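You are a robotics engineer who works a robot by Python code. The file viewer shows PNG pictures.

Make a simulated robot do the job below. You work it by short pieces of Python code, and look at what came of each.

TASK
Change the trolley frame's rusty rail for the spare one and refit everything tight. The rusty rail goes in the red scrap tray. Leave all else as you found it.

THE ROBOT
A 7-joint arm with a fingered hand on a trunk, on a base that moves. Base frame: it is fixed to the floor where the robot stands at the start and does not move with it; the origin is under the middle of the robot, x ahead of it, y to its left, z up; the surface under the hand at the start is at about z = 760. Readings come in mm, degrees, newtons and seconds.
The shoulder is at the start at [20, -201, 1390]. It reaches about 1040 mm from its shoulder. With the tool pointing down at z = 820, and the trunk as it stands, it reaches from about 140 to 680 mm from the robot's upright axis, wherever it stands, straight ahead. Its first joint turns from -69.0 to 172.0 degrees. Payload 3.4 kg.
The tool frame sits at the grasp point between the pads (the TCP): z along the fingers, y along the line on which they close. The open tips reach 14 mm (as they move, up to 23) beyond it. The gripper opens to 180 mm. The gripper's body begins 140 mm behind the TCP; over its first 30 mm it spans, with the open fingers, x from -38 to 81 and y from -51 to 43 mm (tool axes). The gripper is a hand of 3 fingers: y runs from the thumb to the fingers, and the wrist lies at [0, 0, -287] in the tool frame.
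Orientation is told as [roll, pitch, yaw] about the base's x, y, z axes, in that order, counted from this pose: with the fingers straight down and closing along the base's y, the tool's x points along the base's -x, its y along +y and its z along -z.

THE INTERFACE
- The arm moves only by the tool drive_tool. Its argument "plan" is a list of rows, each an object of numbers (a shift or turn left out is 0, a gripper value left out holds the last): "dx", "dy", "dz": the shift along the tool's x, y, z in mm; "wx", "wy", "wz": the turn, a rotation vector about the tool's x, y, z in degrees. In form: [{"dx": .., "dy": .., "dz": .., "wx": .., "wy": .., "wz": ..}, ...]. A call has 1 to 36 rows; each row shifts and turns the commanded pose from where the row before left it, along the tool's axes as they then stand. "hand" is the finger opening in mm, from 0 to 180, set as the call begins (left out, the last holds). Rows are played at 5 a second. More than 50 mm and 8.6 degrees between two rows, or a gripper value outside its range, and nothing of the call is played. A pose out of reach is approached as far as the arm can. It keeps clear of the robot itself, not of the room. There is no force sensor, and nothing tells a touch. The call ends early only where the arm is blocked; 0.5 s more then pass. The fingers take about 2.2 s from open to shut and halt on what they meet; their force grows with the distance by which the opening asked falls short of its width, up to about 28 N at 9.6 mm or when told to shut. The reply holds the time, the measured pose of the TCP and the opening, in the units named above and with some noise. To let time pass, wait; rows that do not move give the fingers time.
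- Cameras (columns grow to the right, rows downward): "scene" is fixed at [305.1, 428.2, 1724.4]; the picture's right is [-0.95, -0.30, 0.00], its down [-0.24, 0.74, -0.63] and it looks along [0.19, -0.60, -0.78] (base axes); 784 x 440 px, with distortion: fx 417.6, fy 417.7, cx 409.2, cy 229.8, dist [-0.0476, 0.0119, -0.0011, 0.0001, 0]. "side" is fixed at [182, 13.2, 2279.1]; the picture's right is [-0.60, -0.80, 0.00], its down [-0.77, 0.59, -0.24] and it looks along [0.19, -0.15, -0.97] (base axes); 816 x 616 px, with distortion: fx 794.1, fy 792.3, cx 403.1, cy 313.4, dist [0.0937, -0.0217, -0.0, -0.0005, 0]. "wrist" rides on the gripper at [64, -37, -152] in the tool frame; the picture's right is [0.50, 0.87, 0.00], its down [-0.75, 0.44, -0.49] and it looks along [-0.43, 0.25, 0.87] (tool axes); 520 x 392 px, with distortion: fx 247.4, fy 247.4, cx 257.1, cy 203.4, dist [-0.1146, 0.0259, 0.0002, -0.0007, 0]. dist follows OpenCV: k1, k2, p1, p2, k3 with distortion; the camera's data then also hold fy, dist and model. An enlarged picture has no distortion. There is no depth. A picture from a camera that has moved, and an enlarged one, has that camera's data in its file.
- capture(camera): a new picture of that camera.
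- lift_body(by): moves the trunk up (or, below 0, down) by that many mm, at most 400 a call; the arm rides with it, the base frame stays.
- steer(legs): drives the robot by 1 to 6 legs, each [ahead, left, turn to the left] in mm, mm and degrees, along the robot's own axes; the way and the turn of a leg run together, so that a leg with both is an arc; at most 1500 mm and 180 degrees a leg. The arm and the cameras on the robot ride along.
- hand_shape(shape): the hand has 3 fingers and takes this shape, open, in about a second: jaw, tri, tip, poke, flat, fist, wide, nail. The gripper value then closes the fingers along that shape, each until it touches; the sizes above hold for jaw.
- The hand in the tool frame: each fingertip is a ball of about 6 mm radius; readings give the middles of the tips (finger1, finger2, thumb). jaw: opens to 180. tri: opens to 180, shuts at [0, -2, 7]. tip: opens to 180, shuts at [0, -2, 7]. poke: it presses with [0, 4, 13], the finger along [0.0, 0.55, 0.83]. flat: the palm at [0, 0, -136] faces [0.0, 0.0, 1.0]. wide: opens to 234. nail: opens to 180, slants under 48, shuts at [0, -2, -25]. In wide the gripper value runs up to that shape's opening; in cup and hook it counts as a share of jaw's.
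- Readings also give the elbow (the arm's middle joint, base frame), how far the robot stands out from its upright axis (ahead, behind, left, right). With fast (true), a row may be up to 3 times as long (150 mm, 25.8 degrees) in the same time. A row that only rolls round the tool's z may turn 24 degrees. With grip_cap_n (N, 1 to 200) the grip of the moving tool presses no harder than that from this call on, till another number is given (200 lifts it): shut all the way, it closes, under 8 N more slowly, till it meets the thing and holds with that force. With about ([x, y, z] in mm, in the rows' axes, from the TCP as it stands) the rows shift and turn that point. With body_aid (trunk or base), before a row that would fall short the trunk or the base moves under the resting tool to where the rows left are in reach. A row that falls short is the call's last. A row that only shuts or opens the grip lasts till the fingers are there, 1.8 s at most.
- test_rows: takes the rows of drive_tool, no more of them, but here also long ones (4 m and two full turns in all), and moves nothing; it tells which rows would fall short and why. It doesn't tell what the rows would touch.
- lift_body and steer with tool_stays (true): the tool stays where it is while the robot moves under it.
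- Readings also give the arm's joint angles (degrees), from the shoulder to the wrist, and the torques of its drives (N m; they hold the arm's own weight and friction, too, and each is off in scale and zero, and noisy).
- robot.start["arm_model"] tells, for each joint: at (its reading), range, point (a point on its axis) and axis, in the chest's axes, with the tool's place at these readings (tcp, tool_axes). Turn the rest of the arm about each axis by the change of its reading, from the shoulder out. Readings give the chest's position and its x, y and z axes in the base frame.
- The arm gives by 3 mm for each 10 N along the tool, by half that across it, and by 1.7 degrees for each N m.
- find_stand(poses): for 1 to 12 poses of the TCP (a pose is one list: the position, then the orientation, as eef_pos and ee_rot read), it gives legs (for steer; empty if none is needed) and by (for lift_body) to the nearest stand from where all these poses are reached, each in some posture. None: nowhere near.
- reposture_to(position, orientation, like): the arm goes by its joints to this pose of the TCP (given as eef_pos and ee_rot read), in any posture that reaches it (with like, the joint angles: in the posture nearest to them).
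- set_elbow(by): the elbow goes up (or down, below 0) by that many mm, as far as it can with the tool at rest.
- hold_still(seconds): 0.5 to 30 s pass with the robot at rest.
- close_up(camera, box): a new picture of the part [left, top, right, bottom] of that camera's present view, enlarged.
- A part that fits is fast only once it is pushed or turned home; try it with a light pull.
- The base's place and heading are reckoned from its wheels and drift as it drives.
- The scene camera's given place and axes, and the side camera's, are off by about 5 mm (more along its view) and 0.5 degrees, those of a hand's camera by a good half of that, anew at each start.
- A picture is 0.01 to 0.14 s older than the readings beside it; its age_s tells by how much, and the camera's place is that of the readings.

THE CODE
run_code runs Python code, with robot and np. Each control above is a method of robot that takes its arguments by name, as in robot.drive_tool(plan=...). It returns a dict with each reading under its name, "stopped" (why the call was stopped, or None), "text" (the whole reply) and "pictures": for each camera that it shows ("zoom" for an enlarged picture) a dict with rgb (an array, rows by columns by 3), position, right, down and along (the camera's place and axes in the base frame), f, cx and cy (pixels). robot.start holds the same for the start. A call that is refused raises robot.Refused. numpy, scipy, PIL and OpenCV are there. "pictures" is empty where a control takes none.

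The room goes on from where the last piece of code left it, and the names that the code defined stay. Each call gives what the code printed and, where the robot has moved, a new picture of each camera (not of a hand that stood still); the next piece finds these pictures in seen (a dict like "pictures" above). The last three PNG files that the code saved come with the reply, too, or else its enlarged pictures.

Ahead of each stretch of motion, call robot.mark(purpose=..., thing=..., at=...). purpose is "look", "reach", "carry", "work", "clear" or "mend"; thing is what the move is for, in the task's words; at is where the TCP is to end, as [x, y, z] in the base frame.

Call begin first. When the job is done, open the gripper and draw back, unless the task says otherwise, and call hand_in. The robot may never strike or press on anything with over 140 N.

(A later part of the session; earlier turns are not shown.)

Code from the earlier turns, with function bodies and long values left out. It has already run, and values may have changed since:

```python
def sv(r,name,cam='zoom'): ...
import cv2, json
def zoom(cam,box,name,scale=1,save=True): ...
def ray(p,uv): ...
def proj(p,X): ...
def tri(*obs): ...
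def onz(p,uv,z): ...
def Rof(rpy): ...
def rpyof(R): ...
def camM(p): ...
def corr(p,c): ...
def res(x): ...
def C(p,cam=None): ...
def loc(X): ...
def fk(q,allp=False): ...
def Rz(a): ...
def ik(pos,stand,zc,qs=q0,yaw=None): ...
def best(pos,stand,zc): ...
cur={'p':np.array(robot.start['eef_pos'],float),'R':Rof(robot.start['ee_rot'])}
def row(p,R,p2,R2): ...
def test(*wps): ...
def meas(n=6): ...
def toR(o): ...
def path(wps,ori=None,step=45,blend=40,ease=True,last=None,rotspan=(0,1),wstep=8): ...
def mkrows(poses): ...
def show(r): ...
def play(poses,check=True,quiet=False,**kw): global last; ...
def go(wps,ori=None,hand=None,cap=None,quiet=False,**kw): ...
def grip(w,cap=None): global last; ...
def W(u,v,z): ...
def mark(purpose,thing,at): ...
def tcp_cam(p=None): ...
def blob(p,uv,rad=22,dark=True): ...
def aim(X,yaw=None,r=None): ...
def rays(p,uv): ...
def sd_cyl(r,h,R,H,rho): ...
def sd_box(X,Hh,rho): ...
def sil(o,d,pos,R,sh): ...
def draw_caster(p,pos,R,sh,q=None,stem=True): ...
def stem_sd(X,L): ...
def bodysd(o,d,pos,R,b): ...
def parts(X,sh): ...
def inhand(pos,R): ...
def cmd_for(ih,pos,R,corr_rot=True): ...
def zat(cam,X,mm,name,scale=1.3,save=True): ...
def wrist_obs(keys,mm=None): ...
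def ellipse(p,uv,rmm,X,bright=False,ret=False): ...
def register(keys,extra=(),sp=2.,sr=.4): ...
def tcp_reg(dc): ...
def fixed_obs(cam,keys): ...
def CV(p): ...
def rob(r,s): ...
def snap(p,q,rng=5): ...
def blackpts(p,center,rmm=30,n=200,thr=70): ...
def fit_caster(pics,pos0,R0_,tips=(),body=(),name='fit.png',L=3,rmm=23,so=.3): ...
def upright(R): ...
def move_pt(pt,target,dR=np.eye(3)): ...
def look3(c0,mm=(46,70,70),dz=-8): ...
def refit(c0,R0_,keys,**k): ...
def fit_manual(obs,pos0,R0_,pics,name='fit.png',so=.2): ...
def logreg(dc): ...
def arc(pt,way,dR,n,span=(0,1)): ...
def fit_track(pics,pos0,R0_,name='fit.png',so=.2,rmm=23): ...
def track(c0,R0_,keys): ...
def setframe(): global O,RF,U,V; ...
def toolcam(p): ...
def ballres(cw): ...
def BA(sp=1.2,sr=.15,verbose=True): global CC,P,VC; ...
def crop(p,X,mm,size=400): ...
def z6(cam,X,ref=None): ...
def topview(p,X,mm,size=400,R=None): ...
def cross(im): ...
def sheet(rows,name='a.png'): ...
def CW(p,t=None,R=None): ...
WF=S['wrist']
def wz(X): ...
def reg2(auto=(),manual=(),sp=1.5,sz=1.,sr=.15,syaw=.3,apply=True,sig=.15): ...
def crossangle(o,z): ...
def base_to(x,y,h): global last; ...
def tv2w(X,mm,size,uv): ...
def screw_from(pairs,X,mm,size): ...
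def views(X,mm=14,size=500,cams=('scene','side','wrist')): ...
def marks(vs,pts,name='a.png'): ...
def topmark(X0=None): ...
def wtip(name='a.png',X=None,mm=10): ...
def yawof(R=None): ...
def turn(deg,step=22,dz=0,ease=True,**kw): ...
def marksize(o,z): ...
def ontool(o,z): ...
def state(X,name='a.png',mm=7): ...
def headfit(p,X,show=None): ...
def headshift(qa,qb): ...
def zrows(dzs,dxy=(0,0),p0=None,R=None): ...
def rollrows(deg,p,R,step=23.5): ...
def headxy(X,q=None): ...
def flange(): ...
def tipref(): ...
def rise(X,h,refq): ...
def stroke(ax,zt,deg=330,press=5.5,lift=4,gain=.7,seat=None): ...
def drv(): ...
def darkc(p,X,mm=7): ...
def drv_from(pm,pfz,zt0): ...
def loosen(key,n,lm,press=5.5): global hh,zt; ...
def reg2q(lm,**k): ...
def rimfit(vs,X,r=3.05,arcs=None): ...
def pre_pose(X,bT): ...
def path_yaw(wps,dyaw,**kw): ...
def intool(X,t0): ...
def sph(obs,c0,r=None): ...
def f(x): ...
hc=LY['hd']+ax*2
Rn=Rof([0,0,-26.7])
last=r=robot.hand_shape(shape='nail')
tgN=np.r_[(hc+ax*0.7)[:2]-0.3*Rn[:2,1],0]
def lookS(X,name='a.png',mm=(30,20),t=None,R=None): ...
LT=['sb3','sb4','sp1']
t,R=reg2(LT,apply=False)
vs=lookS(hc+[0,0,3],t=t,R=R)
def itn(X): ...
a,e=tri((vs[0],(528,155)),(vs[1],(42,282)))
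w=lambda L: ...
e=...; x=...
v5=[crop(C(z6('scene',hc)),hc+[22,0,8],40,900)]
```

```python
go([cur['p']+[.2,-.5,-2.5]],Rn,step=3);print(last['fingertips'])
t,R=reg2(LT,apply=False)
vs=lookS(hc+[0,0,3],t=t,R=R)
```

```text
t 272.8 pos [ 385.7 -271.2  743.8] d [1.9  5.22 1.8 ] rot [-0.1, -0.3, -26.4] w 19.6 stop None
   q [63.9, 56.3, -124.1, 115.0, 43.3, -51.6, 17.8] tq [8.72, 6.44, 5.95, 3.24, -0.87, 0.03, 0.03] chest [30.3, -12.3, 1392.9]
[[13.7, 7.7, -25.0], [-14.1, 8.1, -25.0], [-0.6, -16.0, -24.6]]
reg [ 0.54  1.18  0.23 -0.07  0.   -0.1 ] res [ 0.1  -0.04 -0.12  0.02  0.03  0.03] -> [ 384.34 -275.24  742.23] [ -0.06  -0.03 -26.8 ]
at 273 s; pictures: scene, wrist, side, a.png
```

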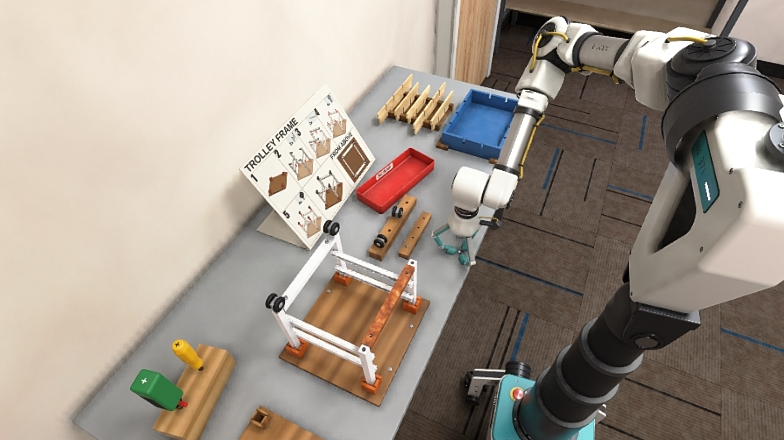

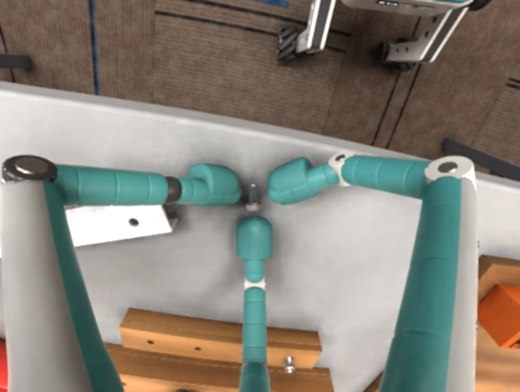

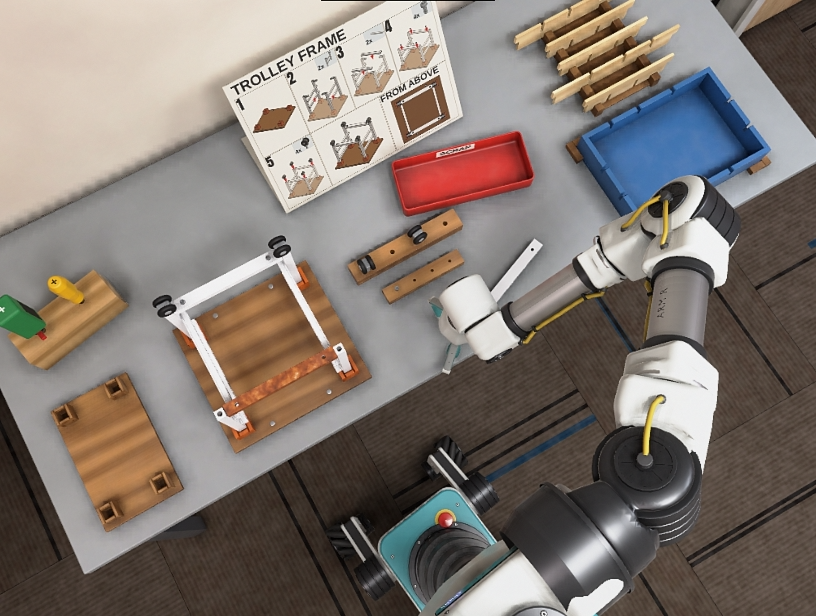

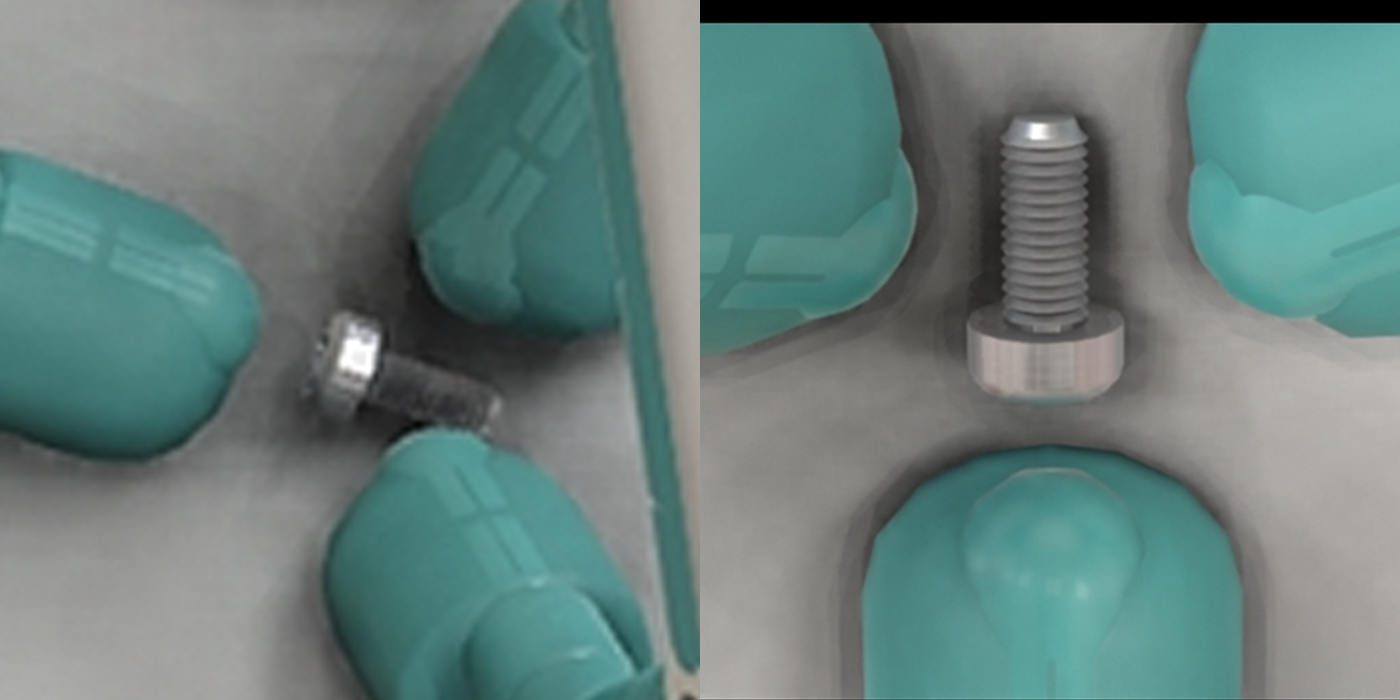

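```python
go([cur['p']+[0,-.3,-1.7]],Rn,step=3)
grip(9,cap=5)
t,R=reg2(LT,apply=False)
vs=lookS(hc+[0,0,3],t=t,R=R)
```

```text
t 273.3 pos [ 385.1 -271.8  742.1] d [1.3  4.92 1.8 ] rot [-0.1, -0.1, -26.6] w 20.2 stop None
   q [63.8, 56.1, -124.0, 114.8, 43.4, -51.5, 17.8] tq [8.35, 5.69, 6.3, 2.74, -0.74, 0.34, -0.06] chest [29.9, -12.1, 1393.0]
t 274.6 pos [ 385.8 -270.1  741.3] d [2.   6.62 1.  ] rot [-0.1, -0.2, -26.4] w 9.1 stop None
   q [63.8, 56.0, -124.0, 114.7, 43.4, -51.5, 17.8] tq [8.37, 8.06, 4.92, 3.11, -0.26, -0.39, -0.03] chest [30.0, -11.9, 1393.0]
   tips [[10.1, 6.3, -25.1], [-9.6, 5.5, -23.6], [0.2, -9.8, -24.9]]
reg [ 1.4   2.38  0.97 -0.07 -0.04 -0.05] res [ 0.12 -0.01 -0.13  0.    0.04  0.03] -> [ 385.2  -274.34  741.27] [ -0.05  -0.07 -26.75]
at 275 s; pictures: scene, wrist, side, a.png
```

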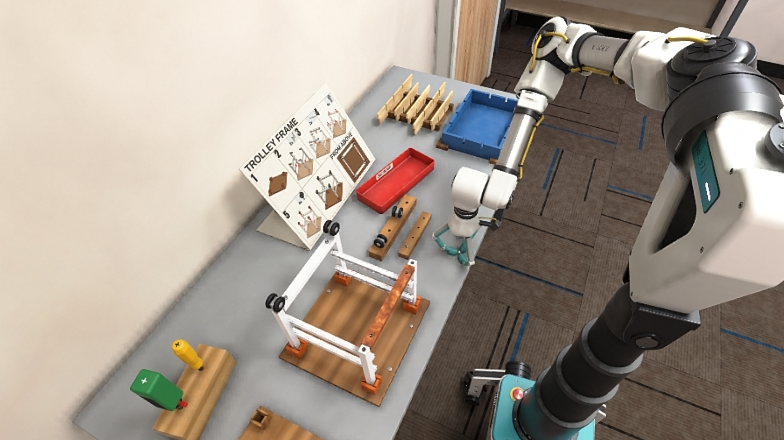

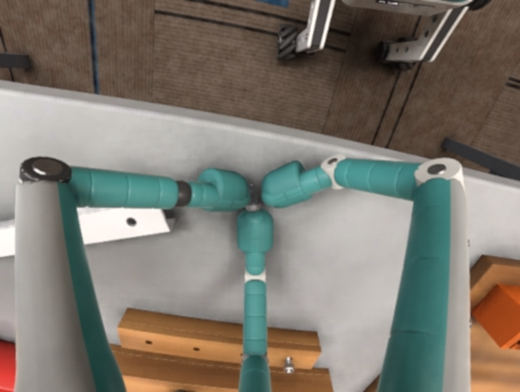

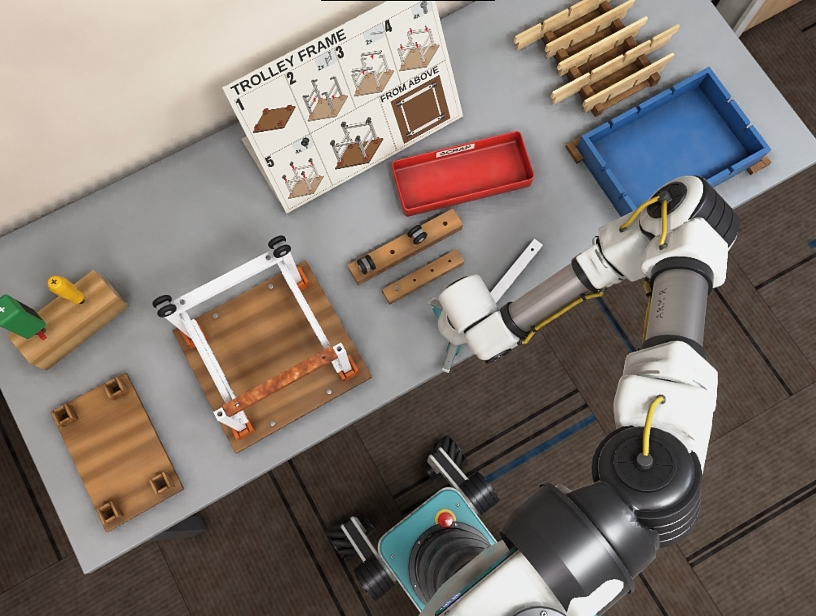

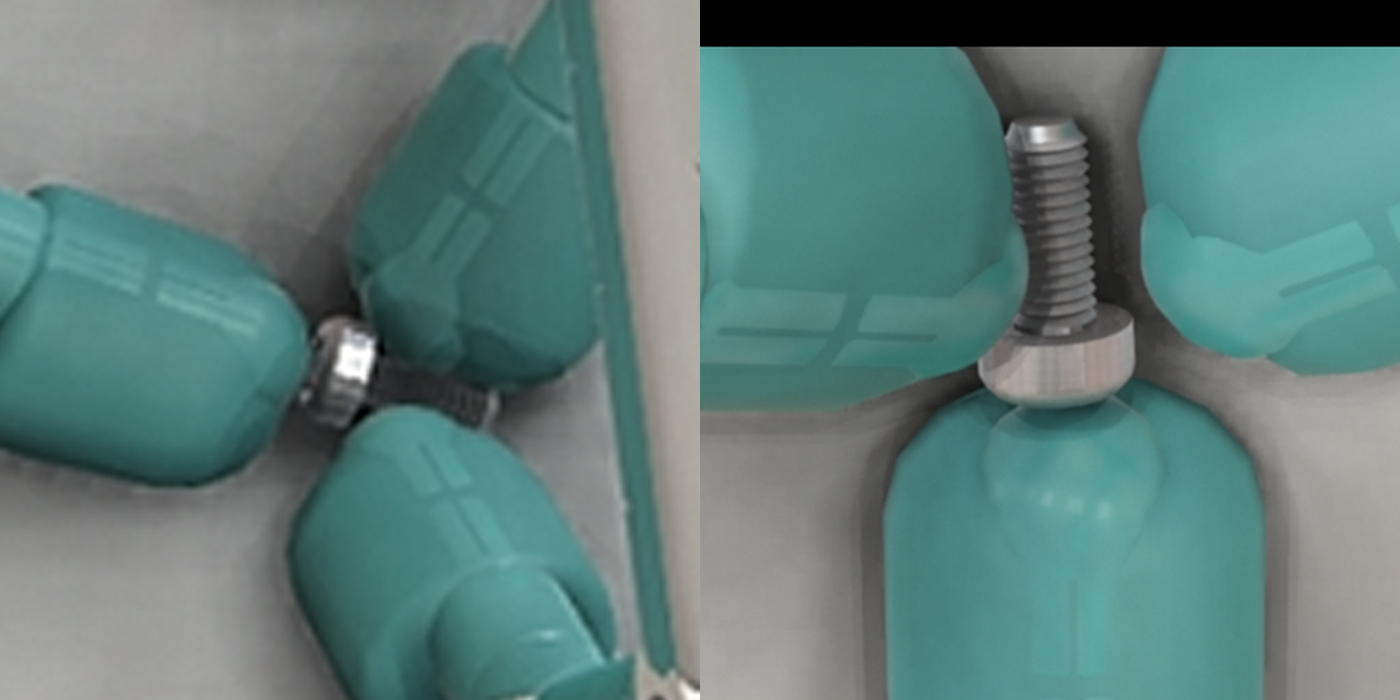

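```python
grip(4.5,cap=5)
t,R=reg2(LT,apply=False)
vs=lookS(hc+[0,0,3],t=t,R=R)
```

```text
t 275.2 pos [ 385.1 -270.5  740.8] d [1.3  6.22 0.5 ] rot [-0.1, -0.1, -26.6] w 6.3 stop None
   q [63.8, 56.1, -124.0, 114.6, 43.4, -51.4, 17.7] tq [8.57, 6.13, 5.89, 3.26, -0.85, 0.12, 0.03] chest [30.2, -12.1, 1392.9]
   tips [[7.1, 4.0, -25.8], [-6.6, 3.4, -25.7], [-0.4, -8.1, -25.7]]
reg [ 0.96  1.44  0.07 -0.07  0.02 -0.1 ] res [ 0.11 -0.06 -0.13  0.02  0.04  0.04] -> [ 384.75 -275.28  740.37] [ -0.08  -0.01 -26.8 ]
at 275 s; pictures: scene, wrist, side, a.png
```

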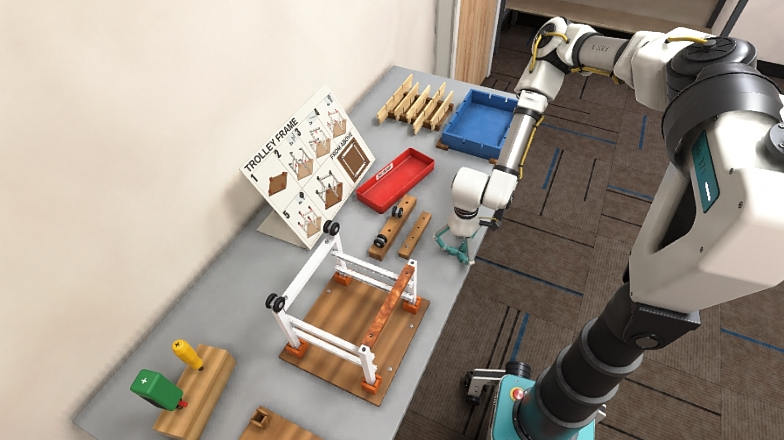

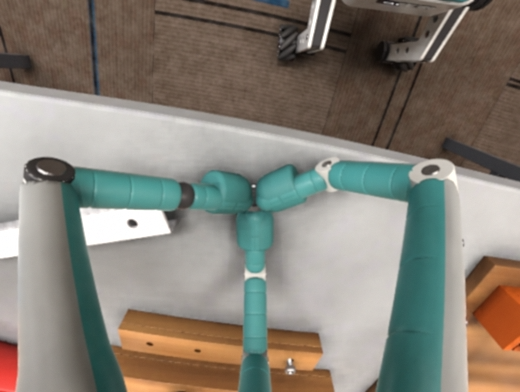

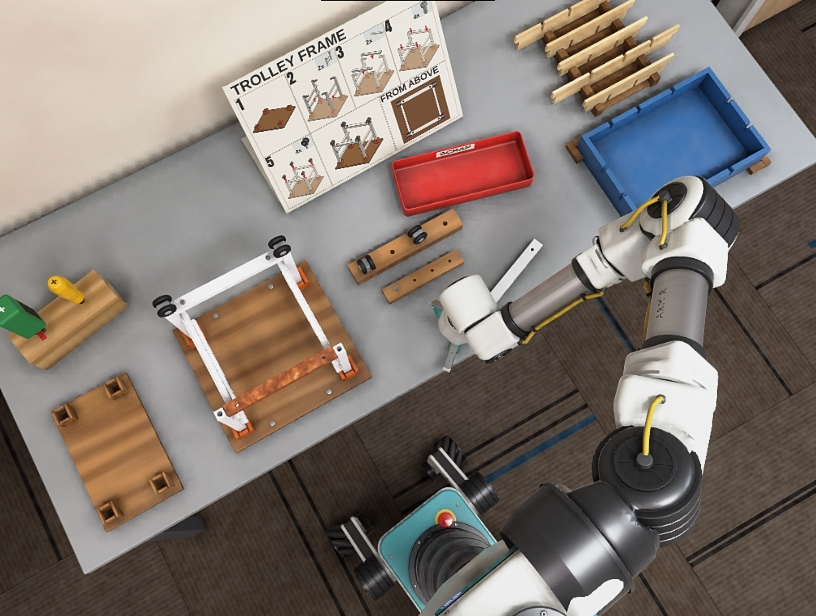

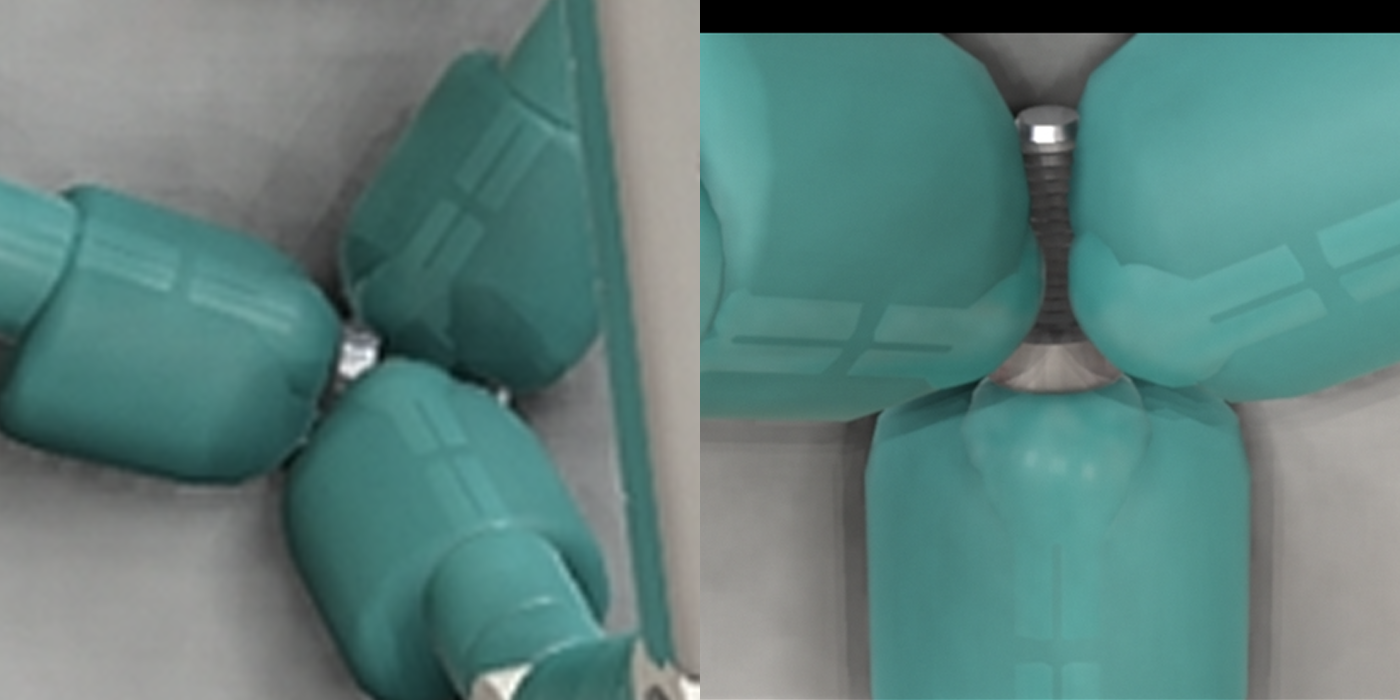

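```python
play(zrows([3,8]))
t,R=reg2(LT,apply=False)
Xb=t+Rn@[0,0,-26]
vs=lookS(Xb,t=t,R=R);print(last['fingertips'])
```

```text
t 276.4 pos [ 386.4 -270.7  748.3] d [2.6  6.02 0.  ] rot [-0.1, -0.1, -26.6] w 6.2 stop None
   q [64.3, 56.7, -123.9, 115.9, 43.6, -52.2, 17.6] tq [9.39, 7.65, 6.06, 4.06, -0.89, -0.04, -0.02] chest [30.2, -12.2, 1392.9]
reg [-0.21  2.55 -0.25 -0.07 -0.09 -0.3 ] res [-0.01 -0.08 -0.04  0.1   0.08 -0.03] -> [ 383.59 -274.17  748.05] [ -0.02  -0.11 -27.  ]
[[7.1, 4.0, -25.8], [-7.0, 4.8, -25.0], [-0.4, -8.1, -25.7]]
at 276 s; pictures: scene, wrist, side, a.png
```

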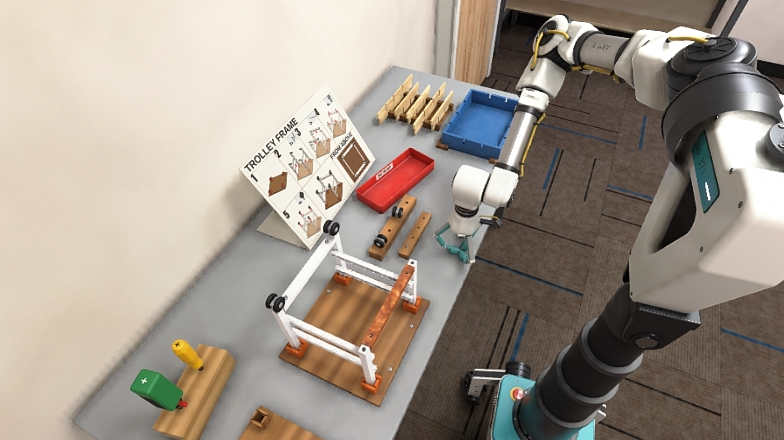

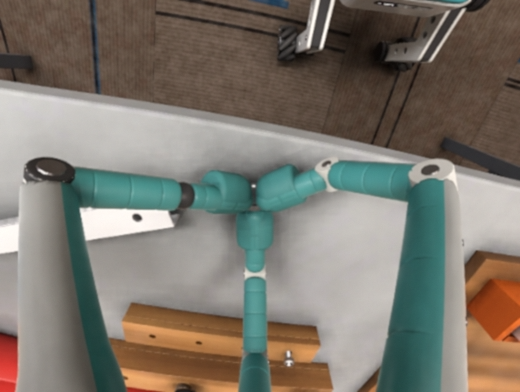

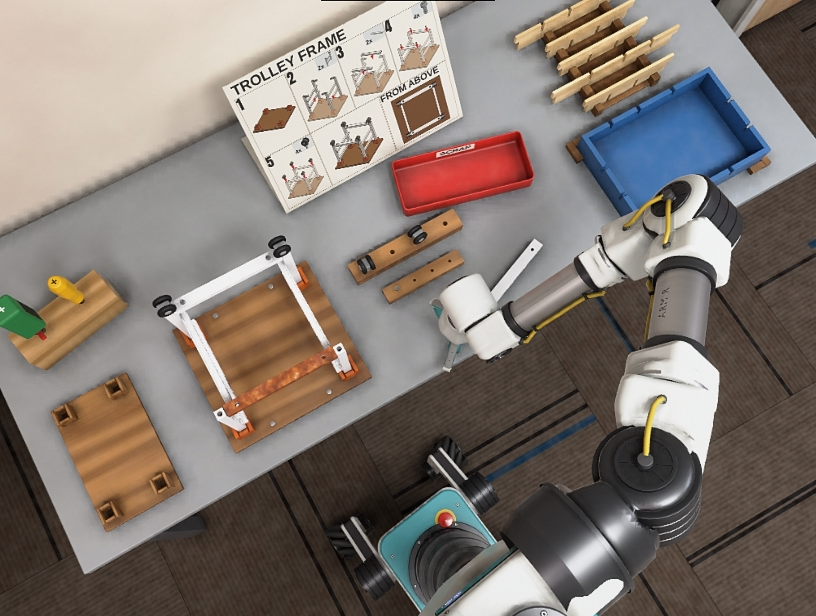

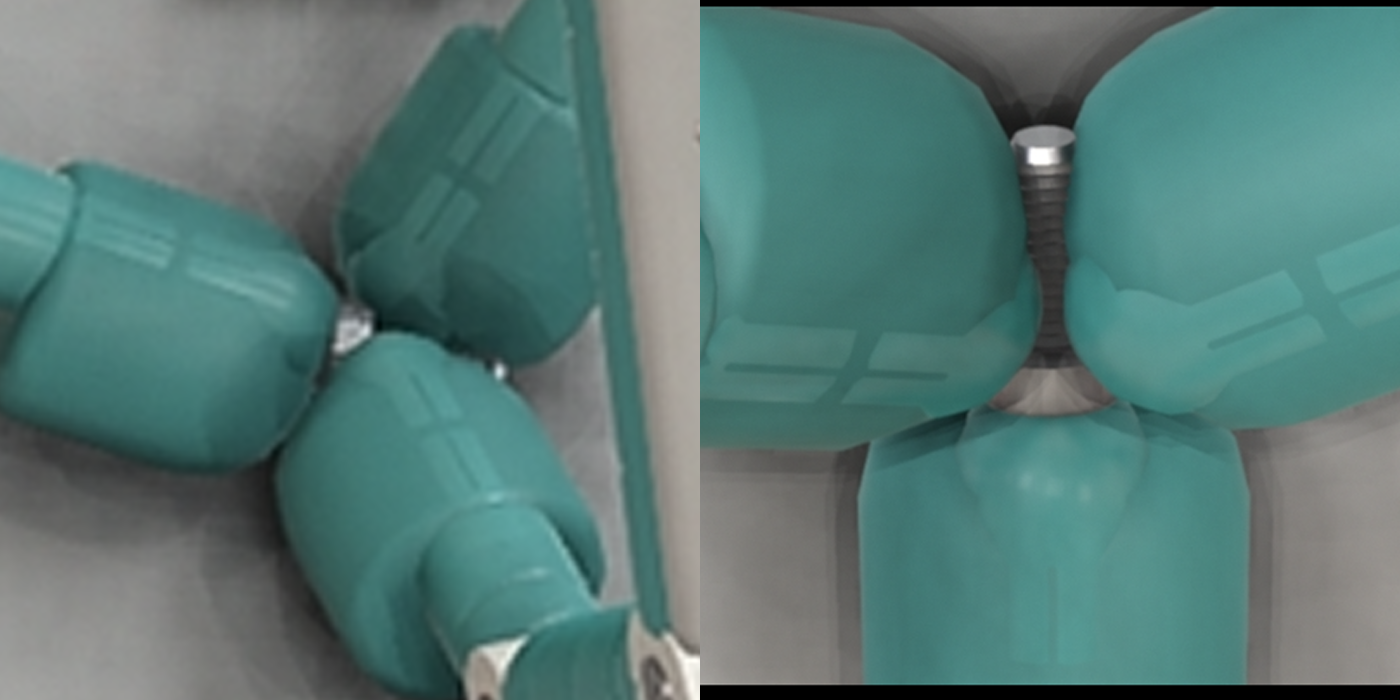

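```python
def itn(X): return R.T@(X-t)
tp,e=tri((vs[0],(503,374)),(vs[1],(343,137)));print('tip',tp,itn(tp),e)
vA=vs
last=r=robot.hold_still(seconds=3);print(r['gripper_width'],r['fingertips'])
t,R=reg2(LT,apply=False)
vs=lookS(Xb,t=t,R=R)
sheet([[vA[1]['rgb'][80:480,200:500],vs[1]['rgb'][80:480,200:500],vA[0]['rgb'][150:550,250:600],vs[0]['rgb'][150:550,250:600]]],'b.png')
```

```text
tip [ 370.37 -275.25  774.1 ] [ 11.24  -6.97 -26.07] [0.12, 0.12]
5.7 [[7.1, 4.0, -25.8], [-7.0, 3.8, -24.9], [-0.4, -8.1, -25.7]]
reg [-0.24  2.53 -0.26 -0.07 -0.08 -0.29] res [-0.   -0.08 -0.04  0.1   0.07 -0.03] -> [ 383.56 -274.2   748.04] [ -0.02  -0.11 -26.99]
at 279 s; pictures: scene, wrist, side, a.png, b.png
```

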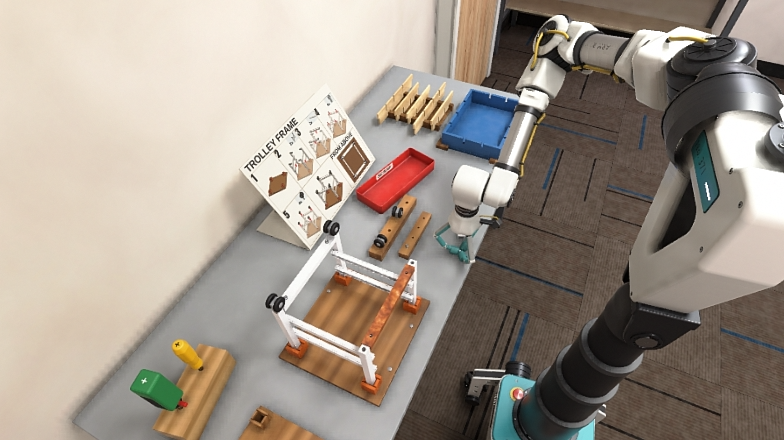

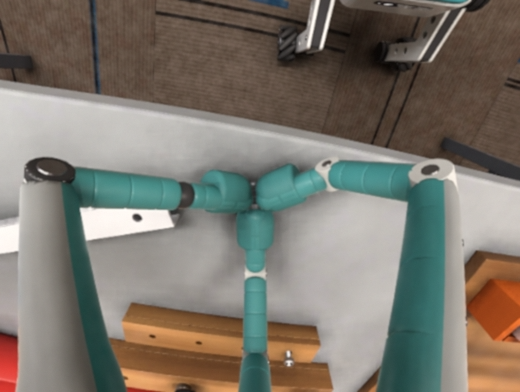

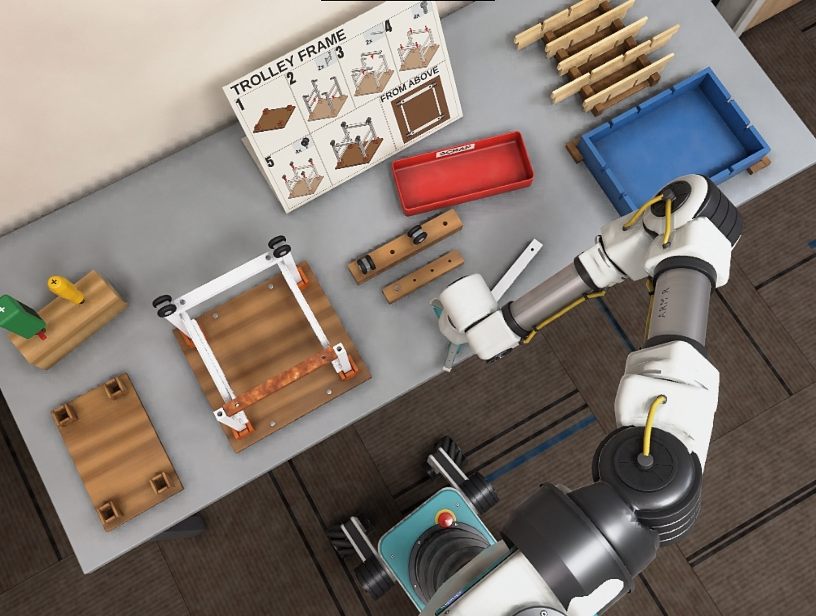

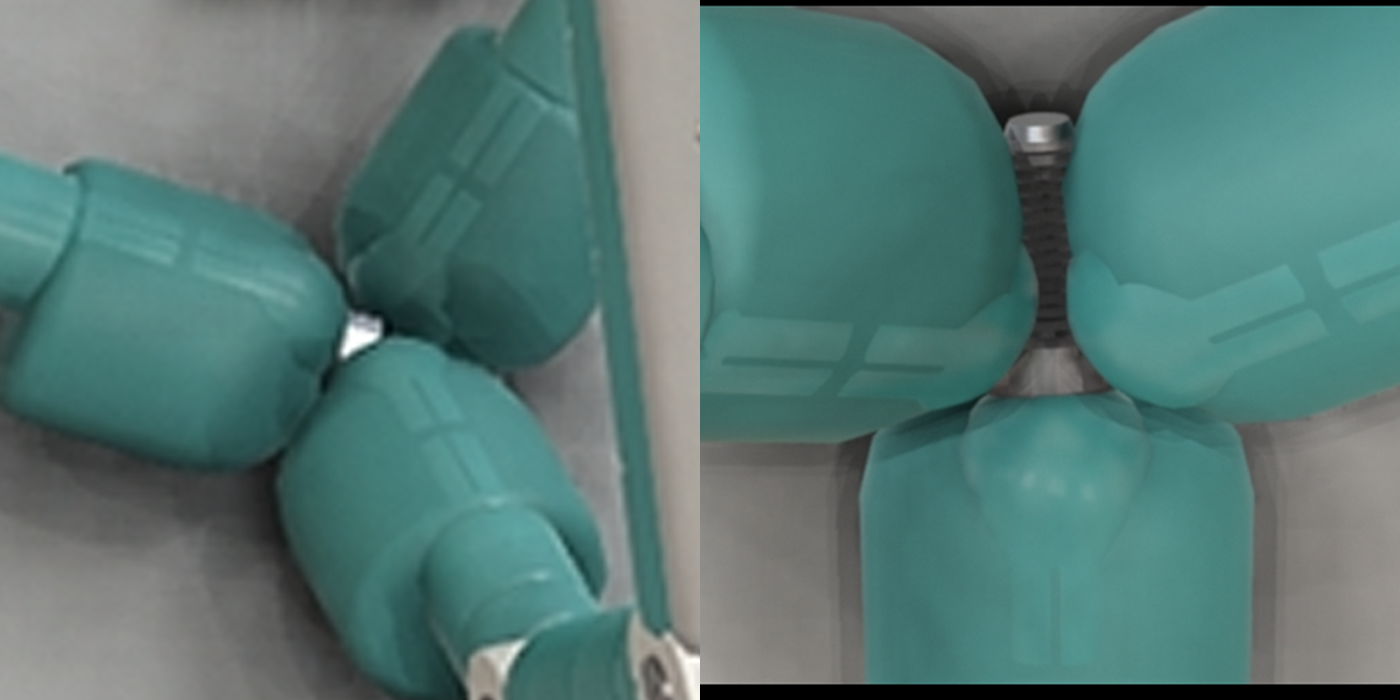

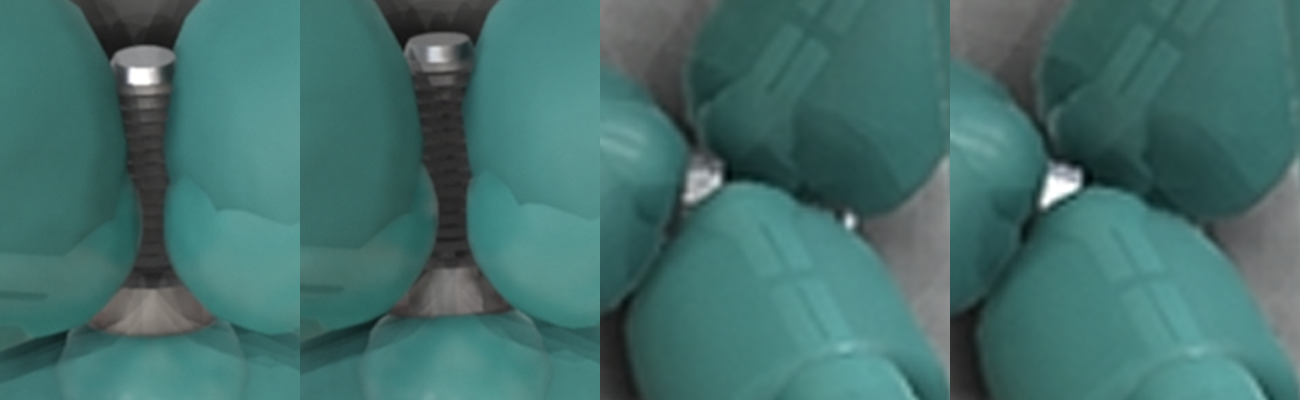

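```python
vB=vs;ims=[[vB[1]['rgb'][60:480,200:500]],[vB[0]['rgb'][200:550,250:550]]]
for i in range(2):
    last=r=robot.hold_still(seconds=1.0);print(r['gripper_width'],r['fingertips'],r['time'])
    vs=lookS(Xb,t=t,R=R);ims[0].append(vs[1]['rgb'][60:480,200:500]);ims[1].append(vs[0]['rgb'][200:550,250:550])
sheet(ims,'b.png')
```

```text
5.7 [[7.1, 4.0, -25.8], [-7.0, 3.8, -24.9], [-0.4, -8.1, -25.7]] 280.4
5.7 [[7.1, 4.0, -25.8], [-7.0, 3.8, -24.9], [-0.4, -8.1, -25.7]] 281.4
at 281 s; pictures: scene, wrist, side, a.png, b.png
```

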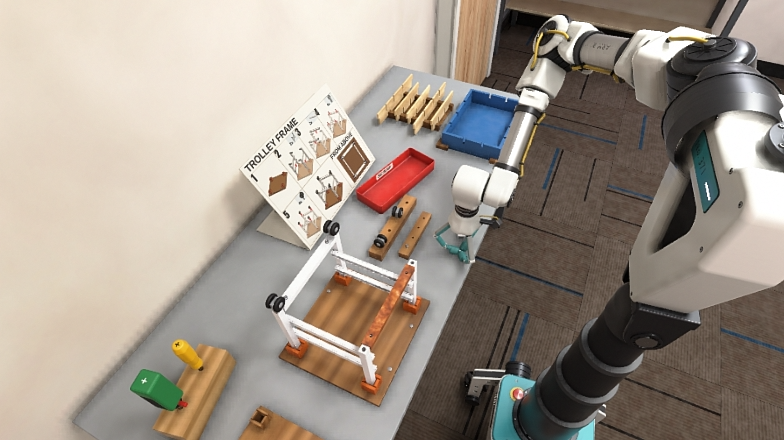

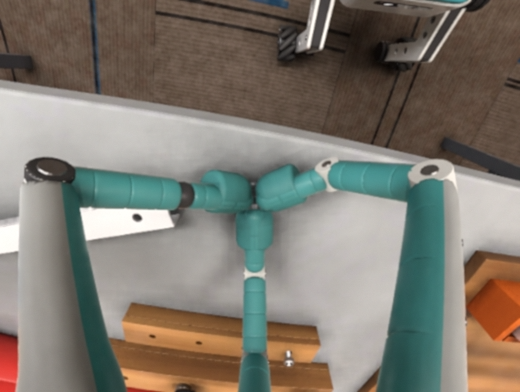

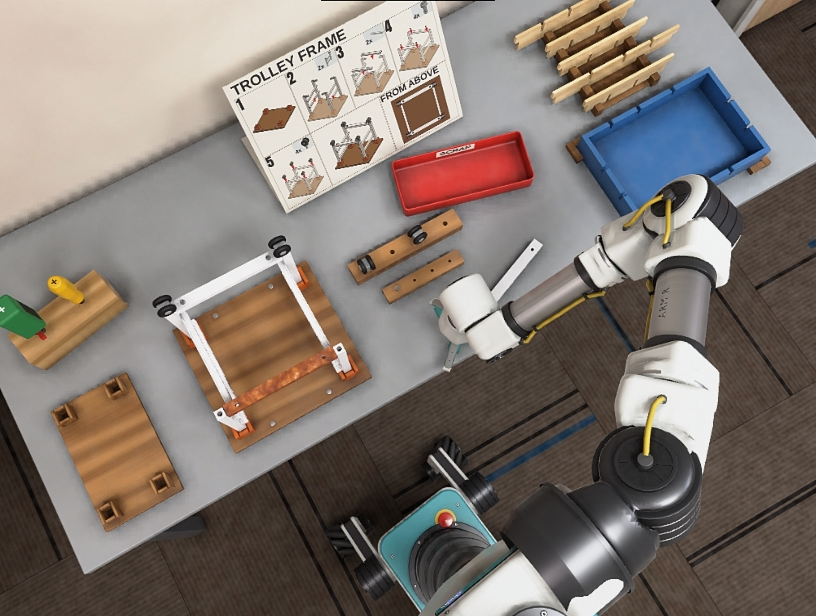

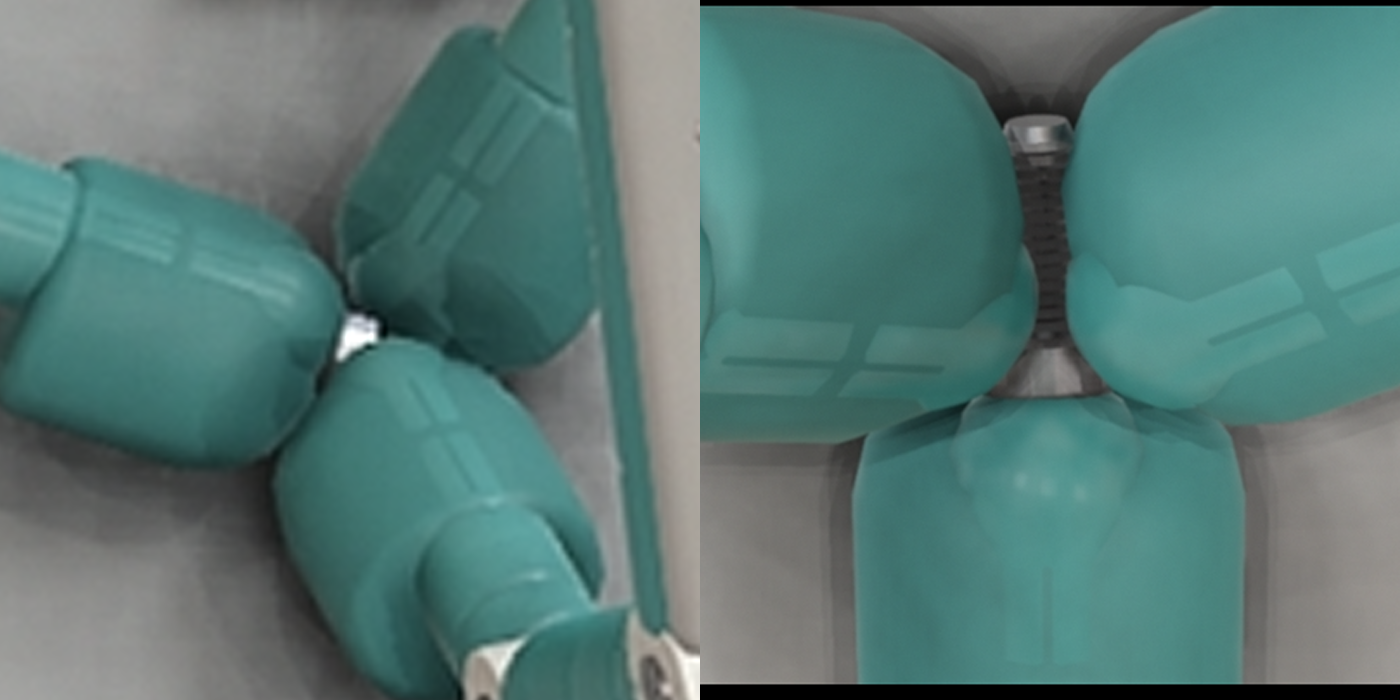

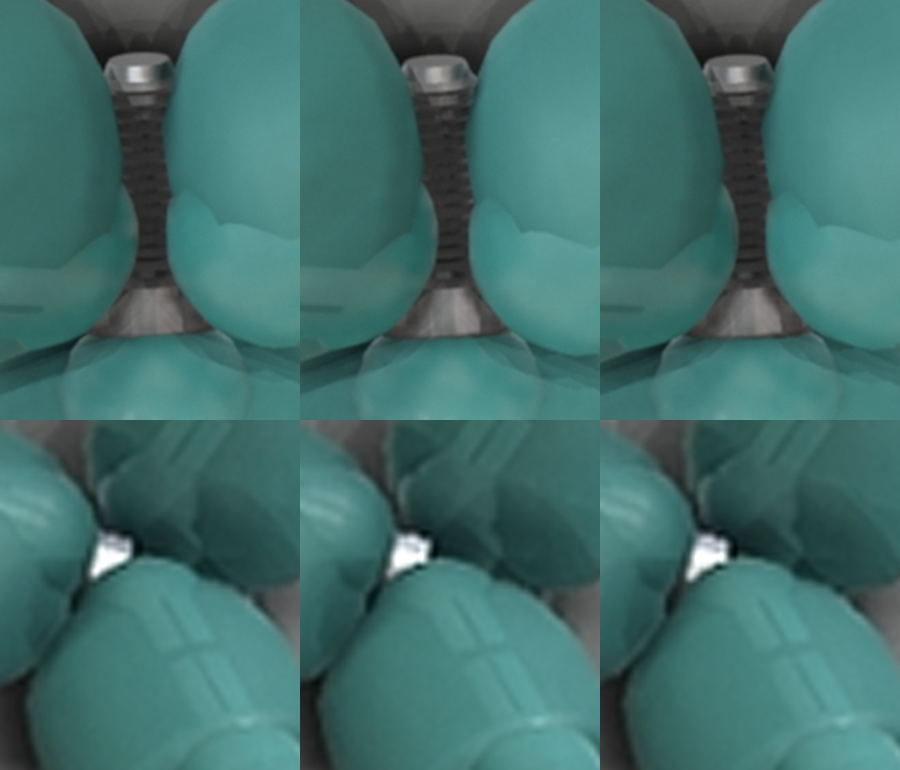

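```python
Xc=t+R@[64,-37,-160]
v6=[crop(C(z6('scene',Xc)),Xc,75,750),crop(C(z6('side',Xc)),Xc,75,750)]
sd=np.array([.866,-.5,0])
ims=[]
for q in v6:
    im=q['rgb'].copy()
    for s_ in (60,75,90,105):
        for z_ in (-130,-150,-170,-190):
            c=proj(q,t+R@(sd*s_+[0,0,z_]));cv2.circle(im,(int(c[0]),int(c[1])),3,(255,0,0),-1)
            if s_==105: cv2.putText(im,str(z_),(int(c[0])+5,int(c[1])),0,.45,(255,255,0))
            if z_==-130: cv2.putText(im,str(s_),(int(c[0])-8,int(c[1])+16),0,.45,(255,255,0))
    ims.append(im)
sheet([ims],'a.png')
# table edge
ps=C(seen['side'],'side');print([onz(ps,uv,762.6).round() for uv in [(400,396),(470,356),(560,306),(640,262)]])
print(robot.start['arm_model'])
```

```text
[array([ 360., -117.,  763.]), array([ 340., -272.,  763.]), array([ 313., -475.,  763.]), array([ 287., -659.,  763.])]
{'at': [63.4, 103.37, -49.79, 125.04, 102.74, -98.18, -65.39], 'range': [[-66.0, 170.0], [-23.0, 147.0], [-147.0, 147.0], [2.0, 144.0], [-164.0, 164.0], [-115.0, 115.0], [-172.0, 172.0]], 'point': [[18.7, -117.3, 1.3], [18.7, -192.3, 1.8], [-5.2, -304.5, 14.4], [-30.3, -572.0, 51.8], [84.1, -553.6, 75.0], [328.9, -513.7, 109.5], [329.1, -514.4, 54.5]], 'axis': [[0.0, -1.0, 0.0063], [-0.447, -0.0056, -0.8945], [-0.2069, -0.9722, 0.1094], [-0.2205, 0.1553, 0.9629], [0.8992, 0.4149, 0.139], [0.4173, -0.9087, 0.0131], [0.0025, -0.0133, -0.9999]], 'slides': [False, False, False, False, False, False, False], 'tcp': [329.7, -517.5, -177.7], 'tool_axes': [[-1.0, -0.001, -0.0025], [-0.001, 0.9999, -0.0133], [0.0025, -0.0133, -0.9999]]}
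at 281 s; pictures: a.png
```

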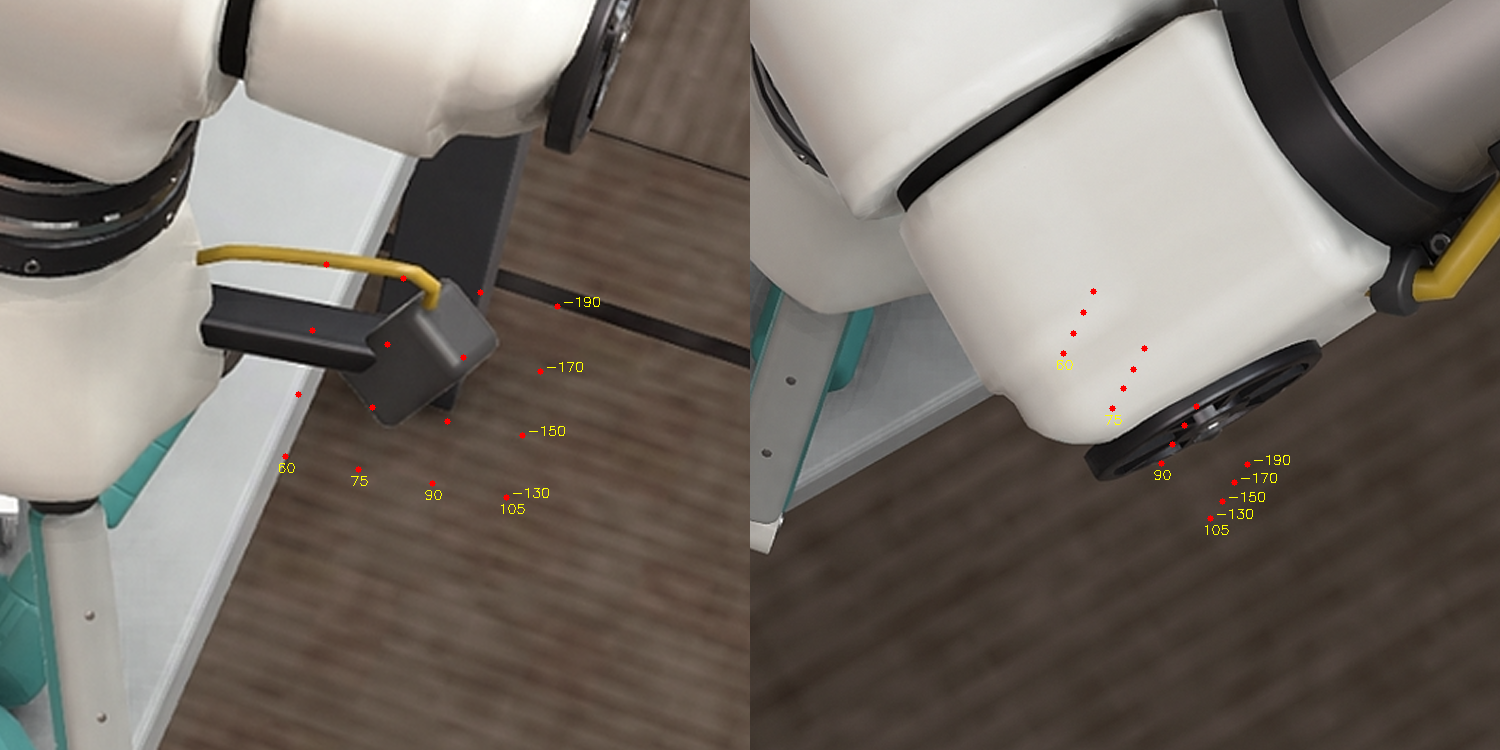

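```python
Xs=t+R@(sd*6.5+[0,0,-25])
def avg(fn,n=4):
    ps=[fn() for i in range(n)];p=dict(ps[0]);p['rgb']=np.mean([q['rgb'].astype(float) for q in ps],0).round().astype(np.uint8);return p
def bright(im,g=.7): return np.clip((im/255.)**g*255,0,255).astype(np.uint8)
def wz2(X,t,R,hw=22):
    c=proj(CW(WF,t,R),X);return zoom('wrist',[c[0]-hw,c[1]-hw*.755,c[0]+hw,c[1]+hw*.755],'tmp',1,False)
qs=crop(C(avg(lambda:z6('scene',Xs))),Xs,11,900);qw=crop(CW(avg(lambda:wz2(Xs,t,R)),t,R),Xs,9,900)
sheet([[bright(qs['rgb']),bright(qw['rgb'])]],'a.png')
```

```text
at 281 s; pictures: a.png
```

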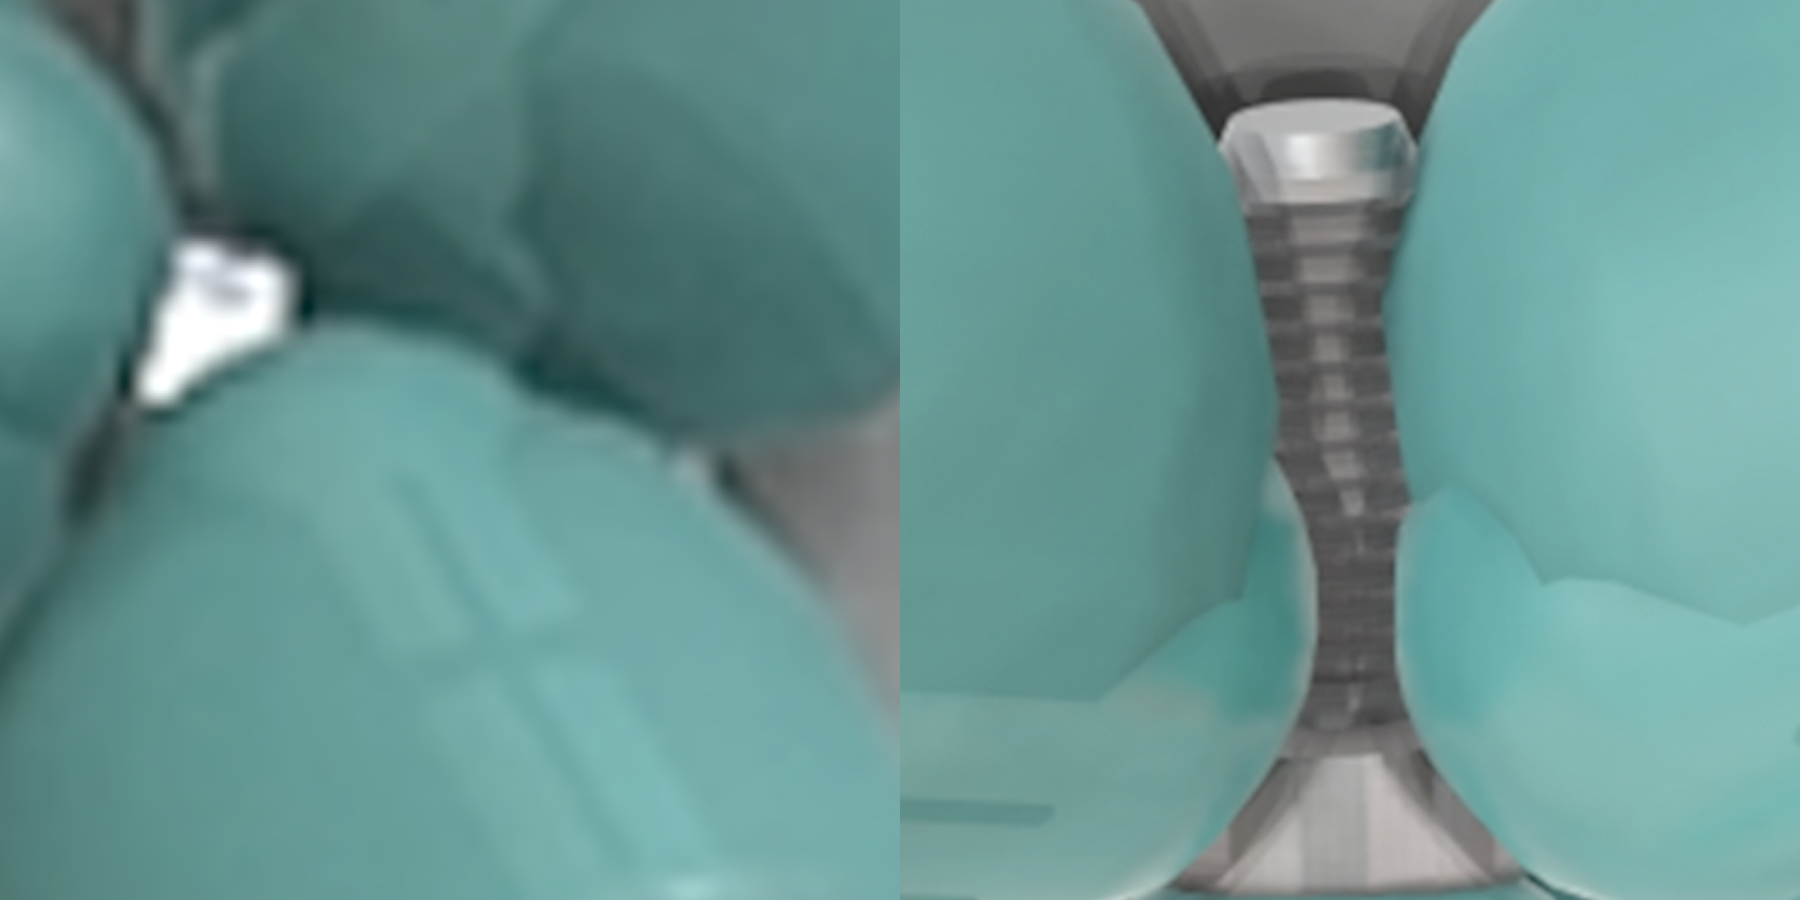

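```python
def screw_lines(tip,a):
    """a = unit vector head -> tip"""
    e1=np.cross(a,[0,0,1.]) if abs(a[2])<.9 else np.cross(a,[1.,0,0]);e1/=np.linalg.norm(e1);e2=np.cross(a,e1);th=np.linspace(0,2*np.pi,60);Cc=np.outer(np.cos(th),e1)+np.outer(np.sin(th),e2)
    return [tip-a*d+r*Cc for d,r in((0,1.72),(1.0,2.45),(11.7,2.45),(11.7,4.5),(14.4,4.5),(15.4,3.5))]
def draw_screw(q,tip,a,g=.7):
    im=bright(q['rgb'],g).copy()
    for L in screw_lines(tip,a): cv2.polylines(im,[(proj(q,L)*16).astype(np.int32)],False,(255,0,0),1,cv2.LINE_AA,4)
    return im
o,d=ray(qw,(416,116));rows=[[],[]]
th_=np.radians(12.9);aT=np.array([np.cos(th_)*np.cos(np.radians(-32.5)),np.cos(th_)*np.sin(np.radians(-32.5)),np.sin(th_)])
for zt_ in (-25.2,-24.2,-23.2):
    oT,dT=R.T@(o-t),R.T@d;tT=oT+dT*(zt_-oT[2])/dT[2];print(tT,tT@sd,'head centre',tT-aT*13.5)
    rows[0].append(cv2.resize(draw_screw(qs,t+R@tT,R@aT),(600,600)));rows[1].append(cv2.resize(draw_screw(qw,t+R@tT,R@aT),(600,600)))
sheet(rows,'a.png')
```

```text
[ 11.71  -7.49 -25.2 ] 13.886946337655596 head centre [  0.61  -0.42 -28.21]
[ 11.31  -7.28 -24.2 ] 13.433946656663766 head centre [  0.21  -0.21 -27.21]
[ 10.91  -7.06 -23.2 ] 12.980946975671941 head centre [ -0.19   0.01 -26.21]
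at 281 s; pictures: a.png
```

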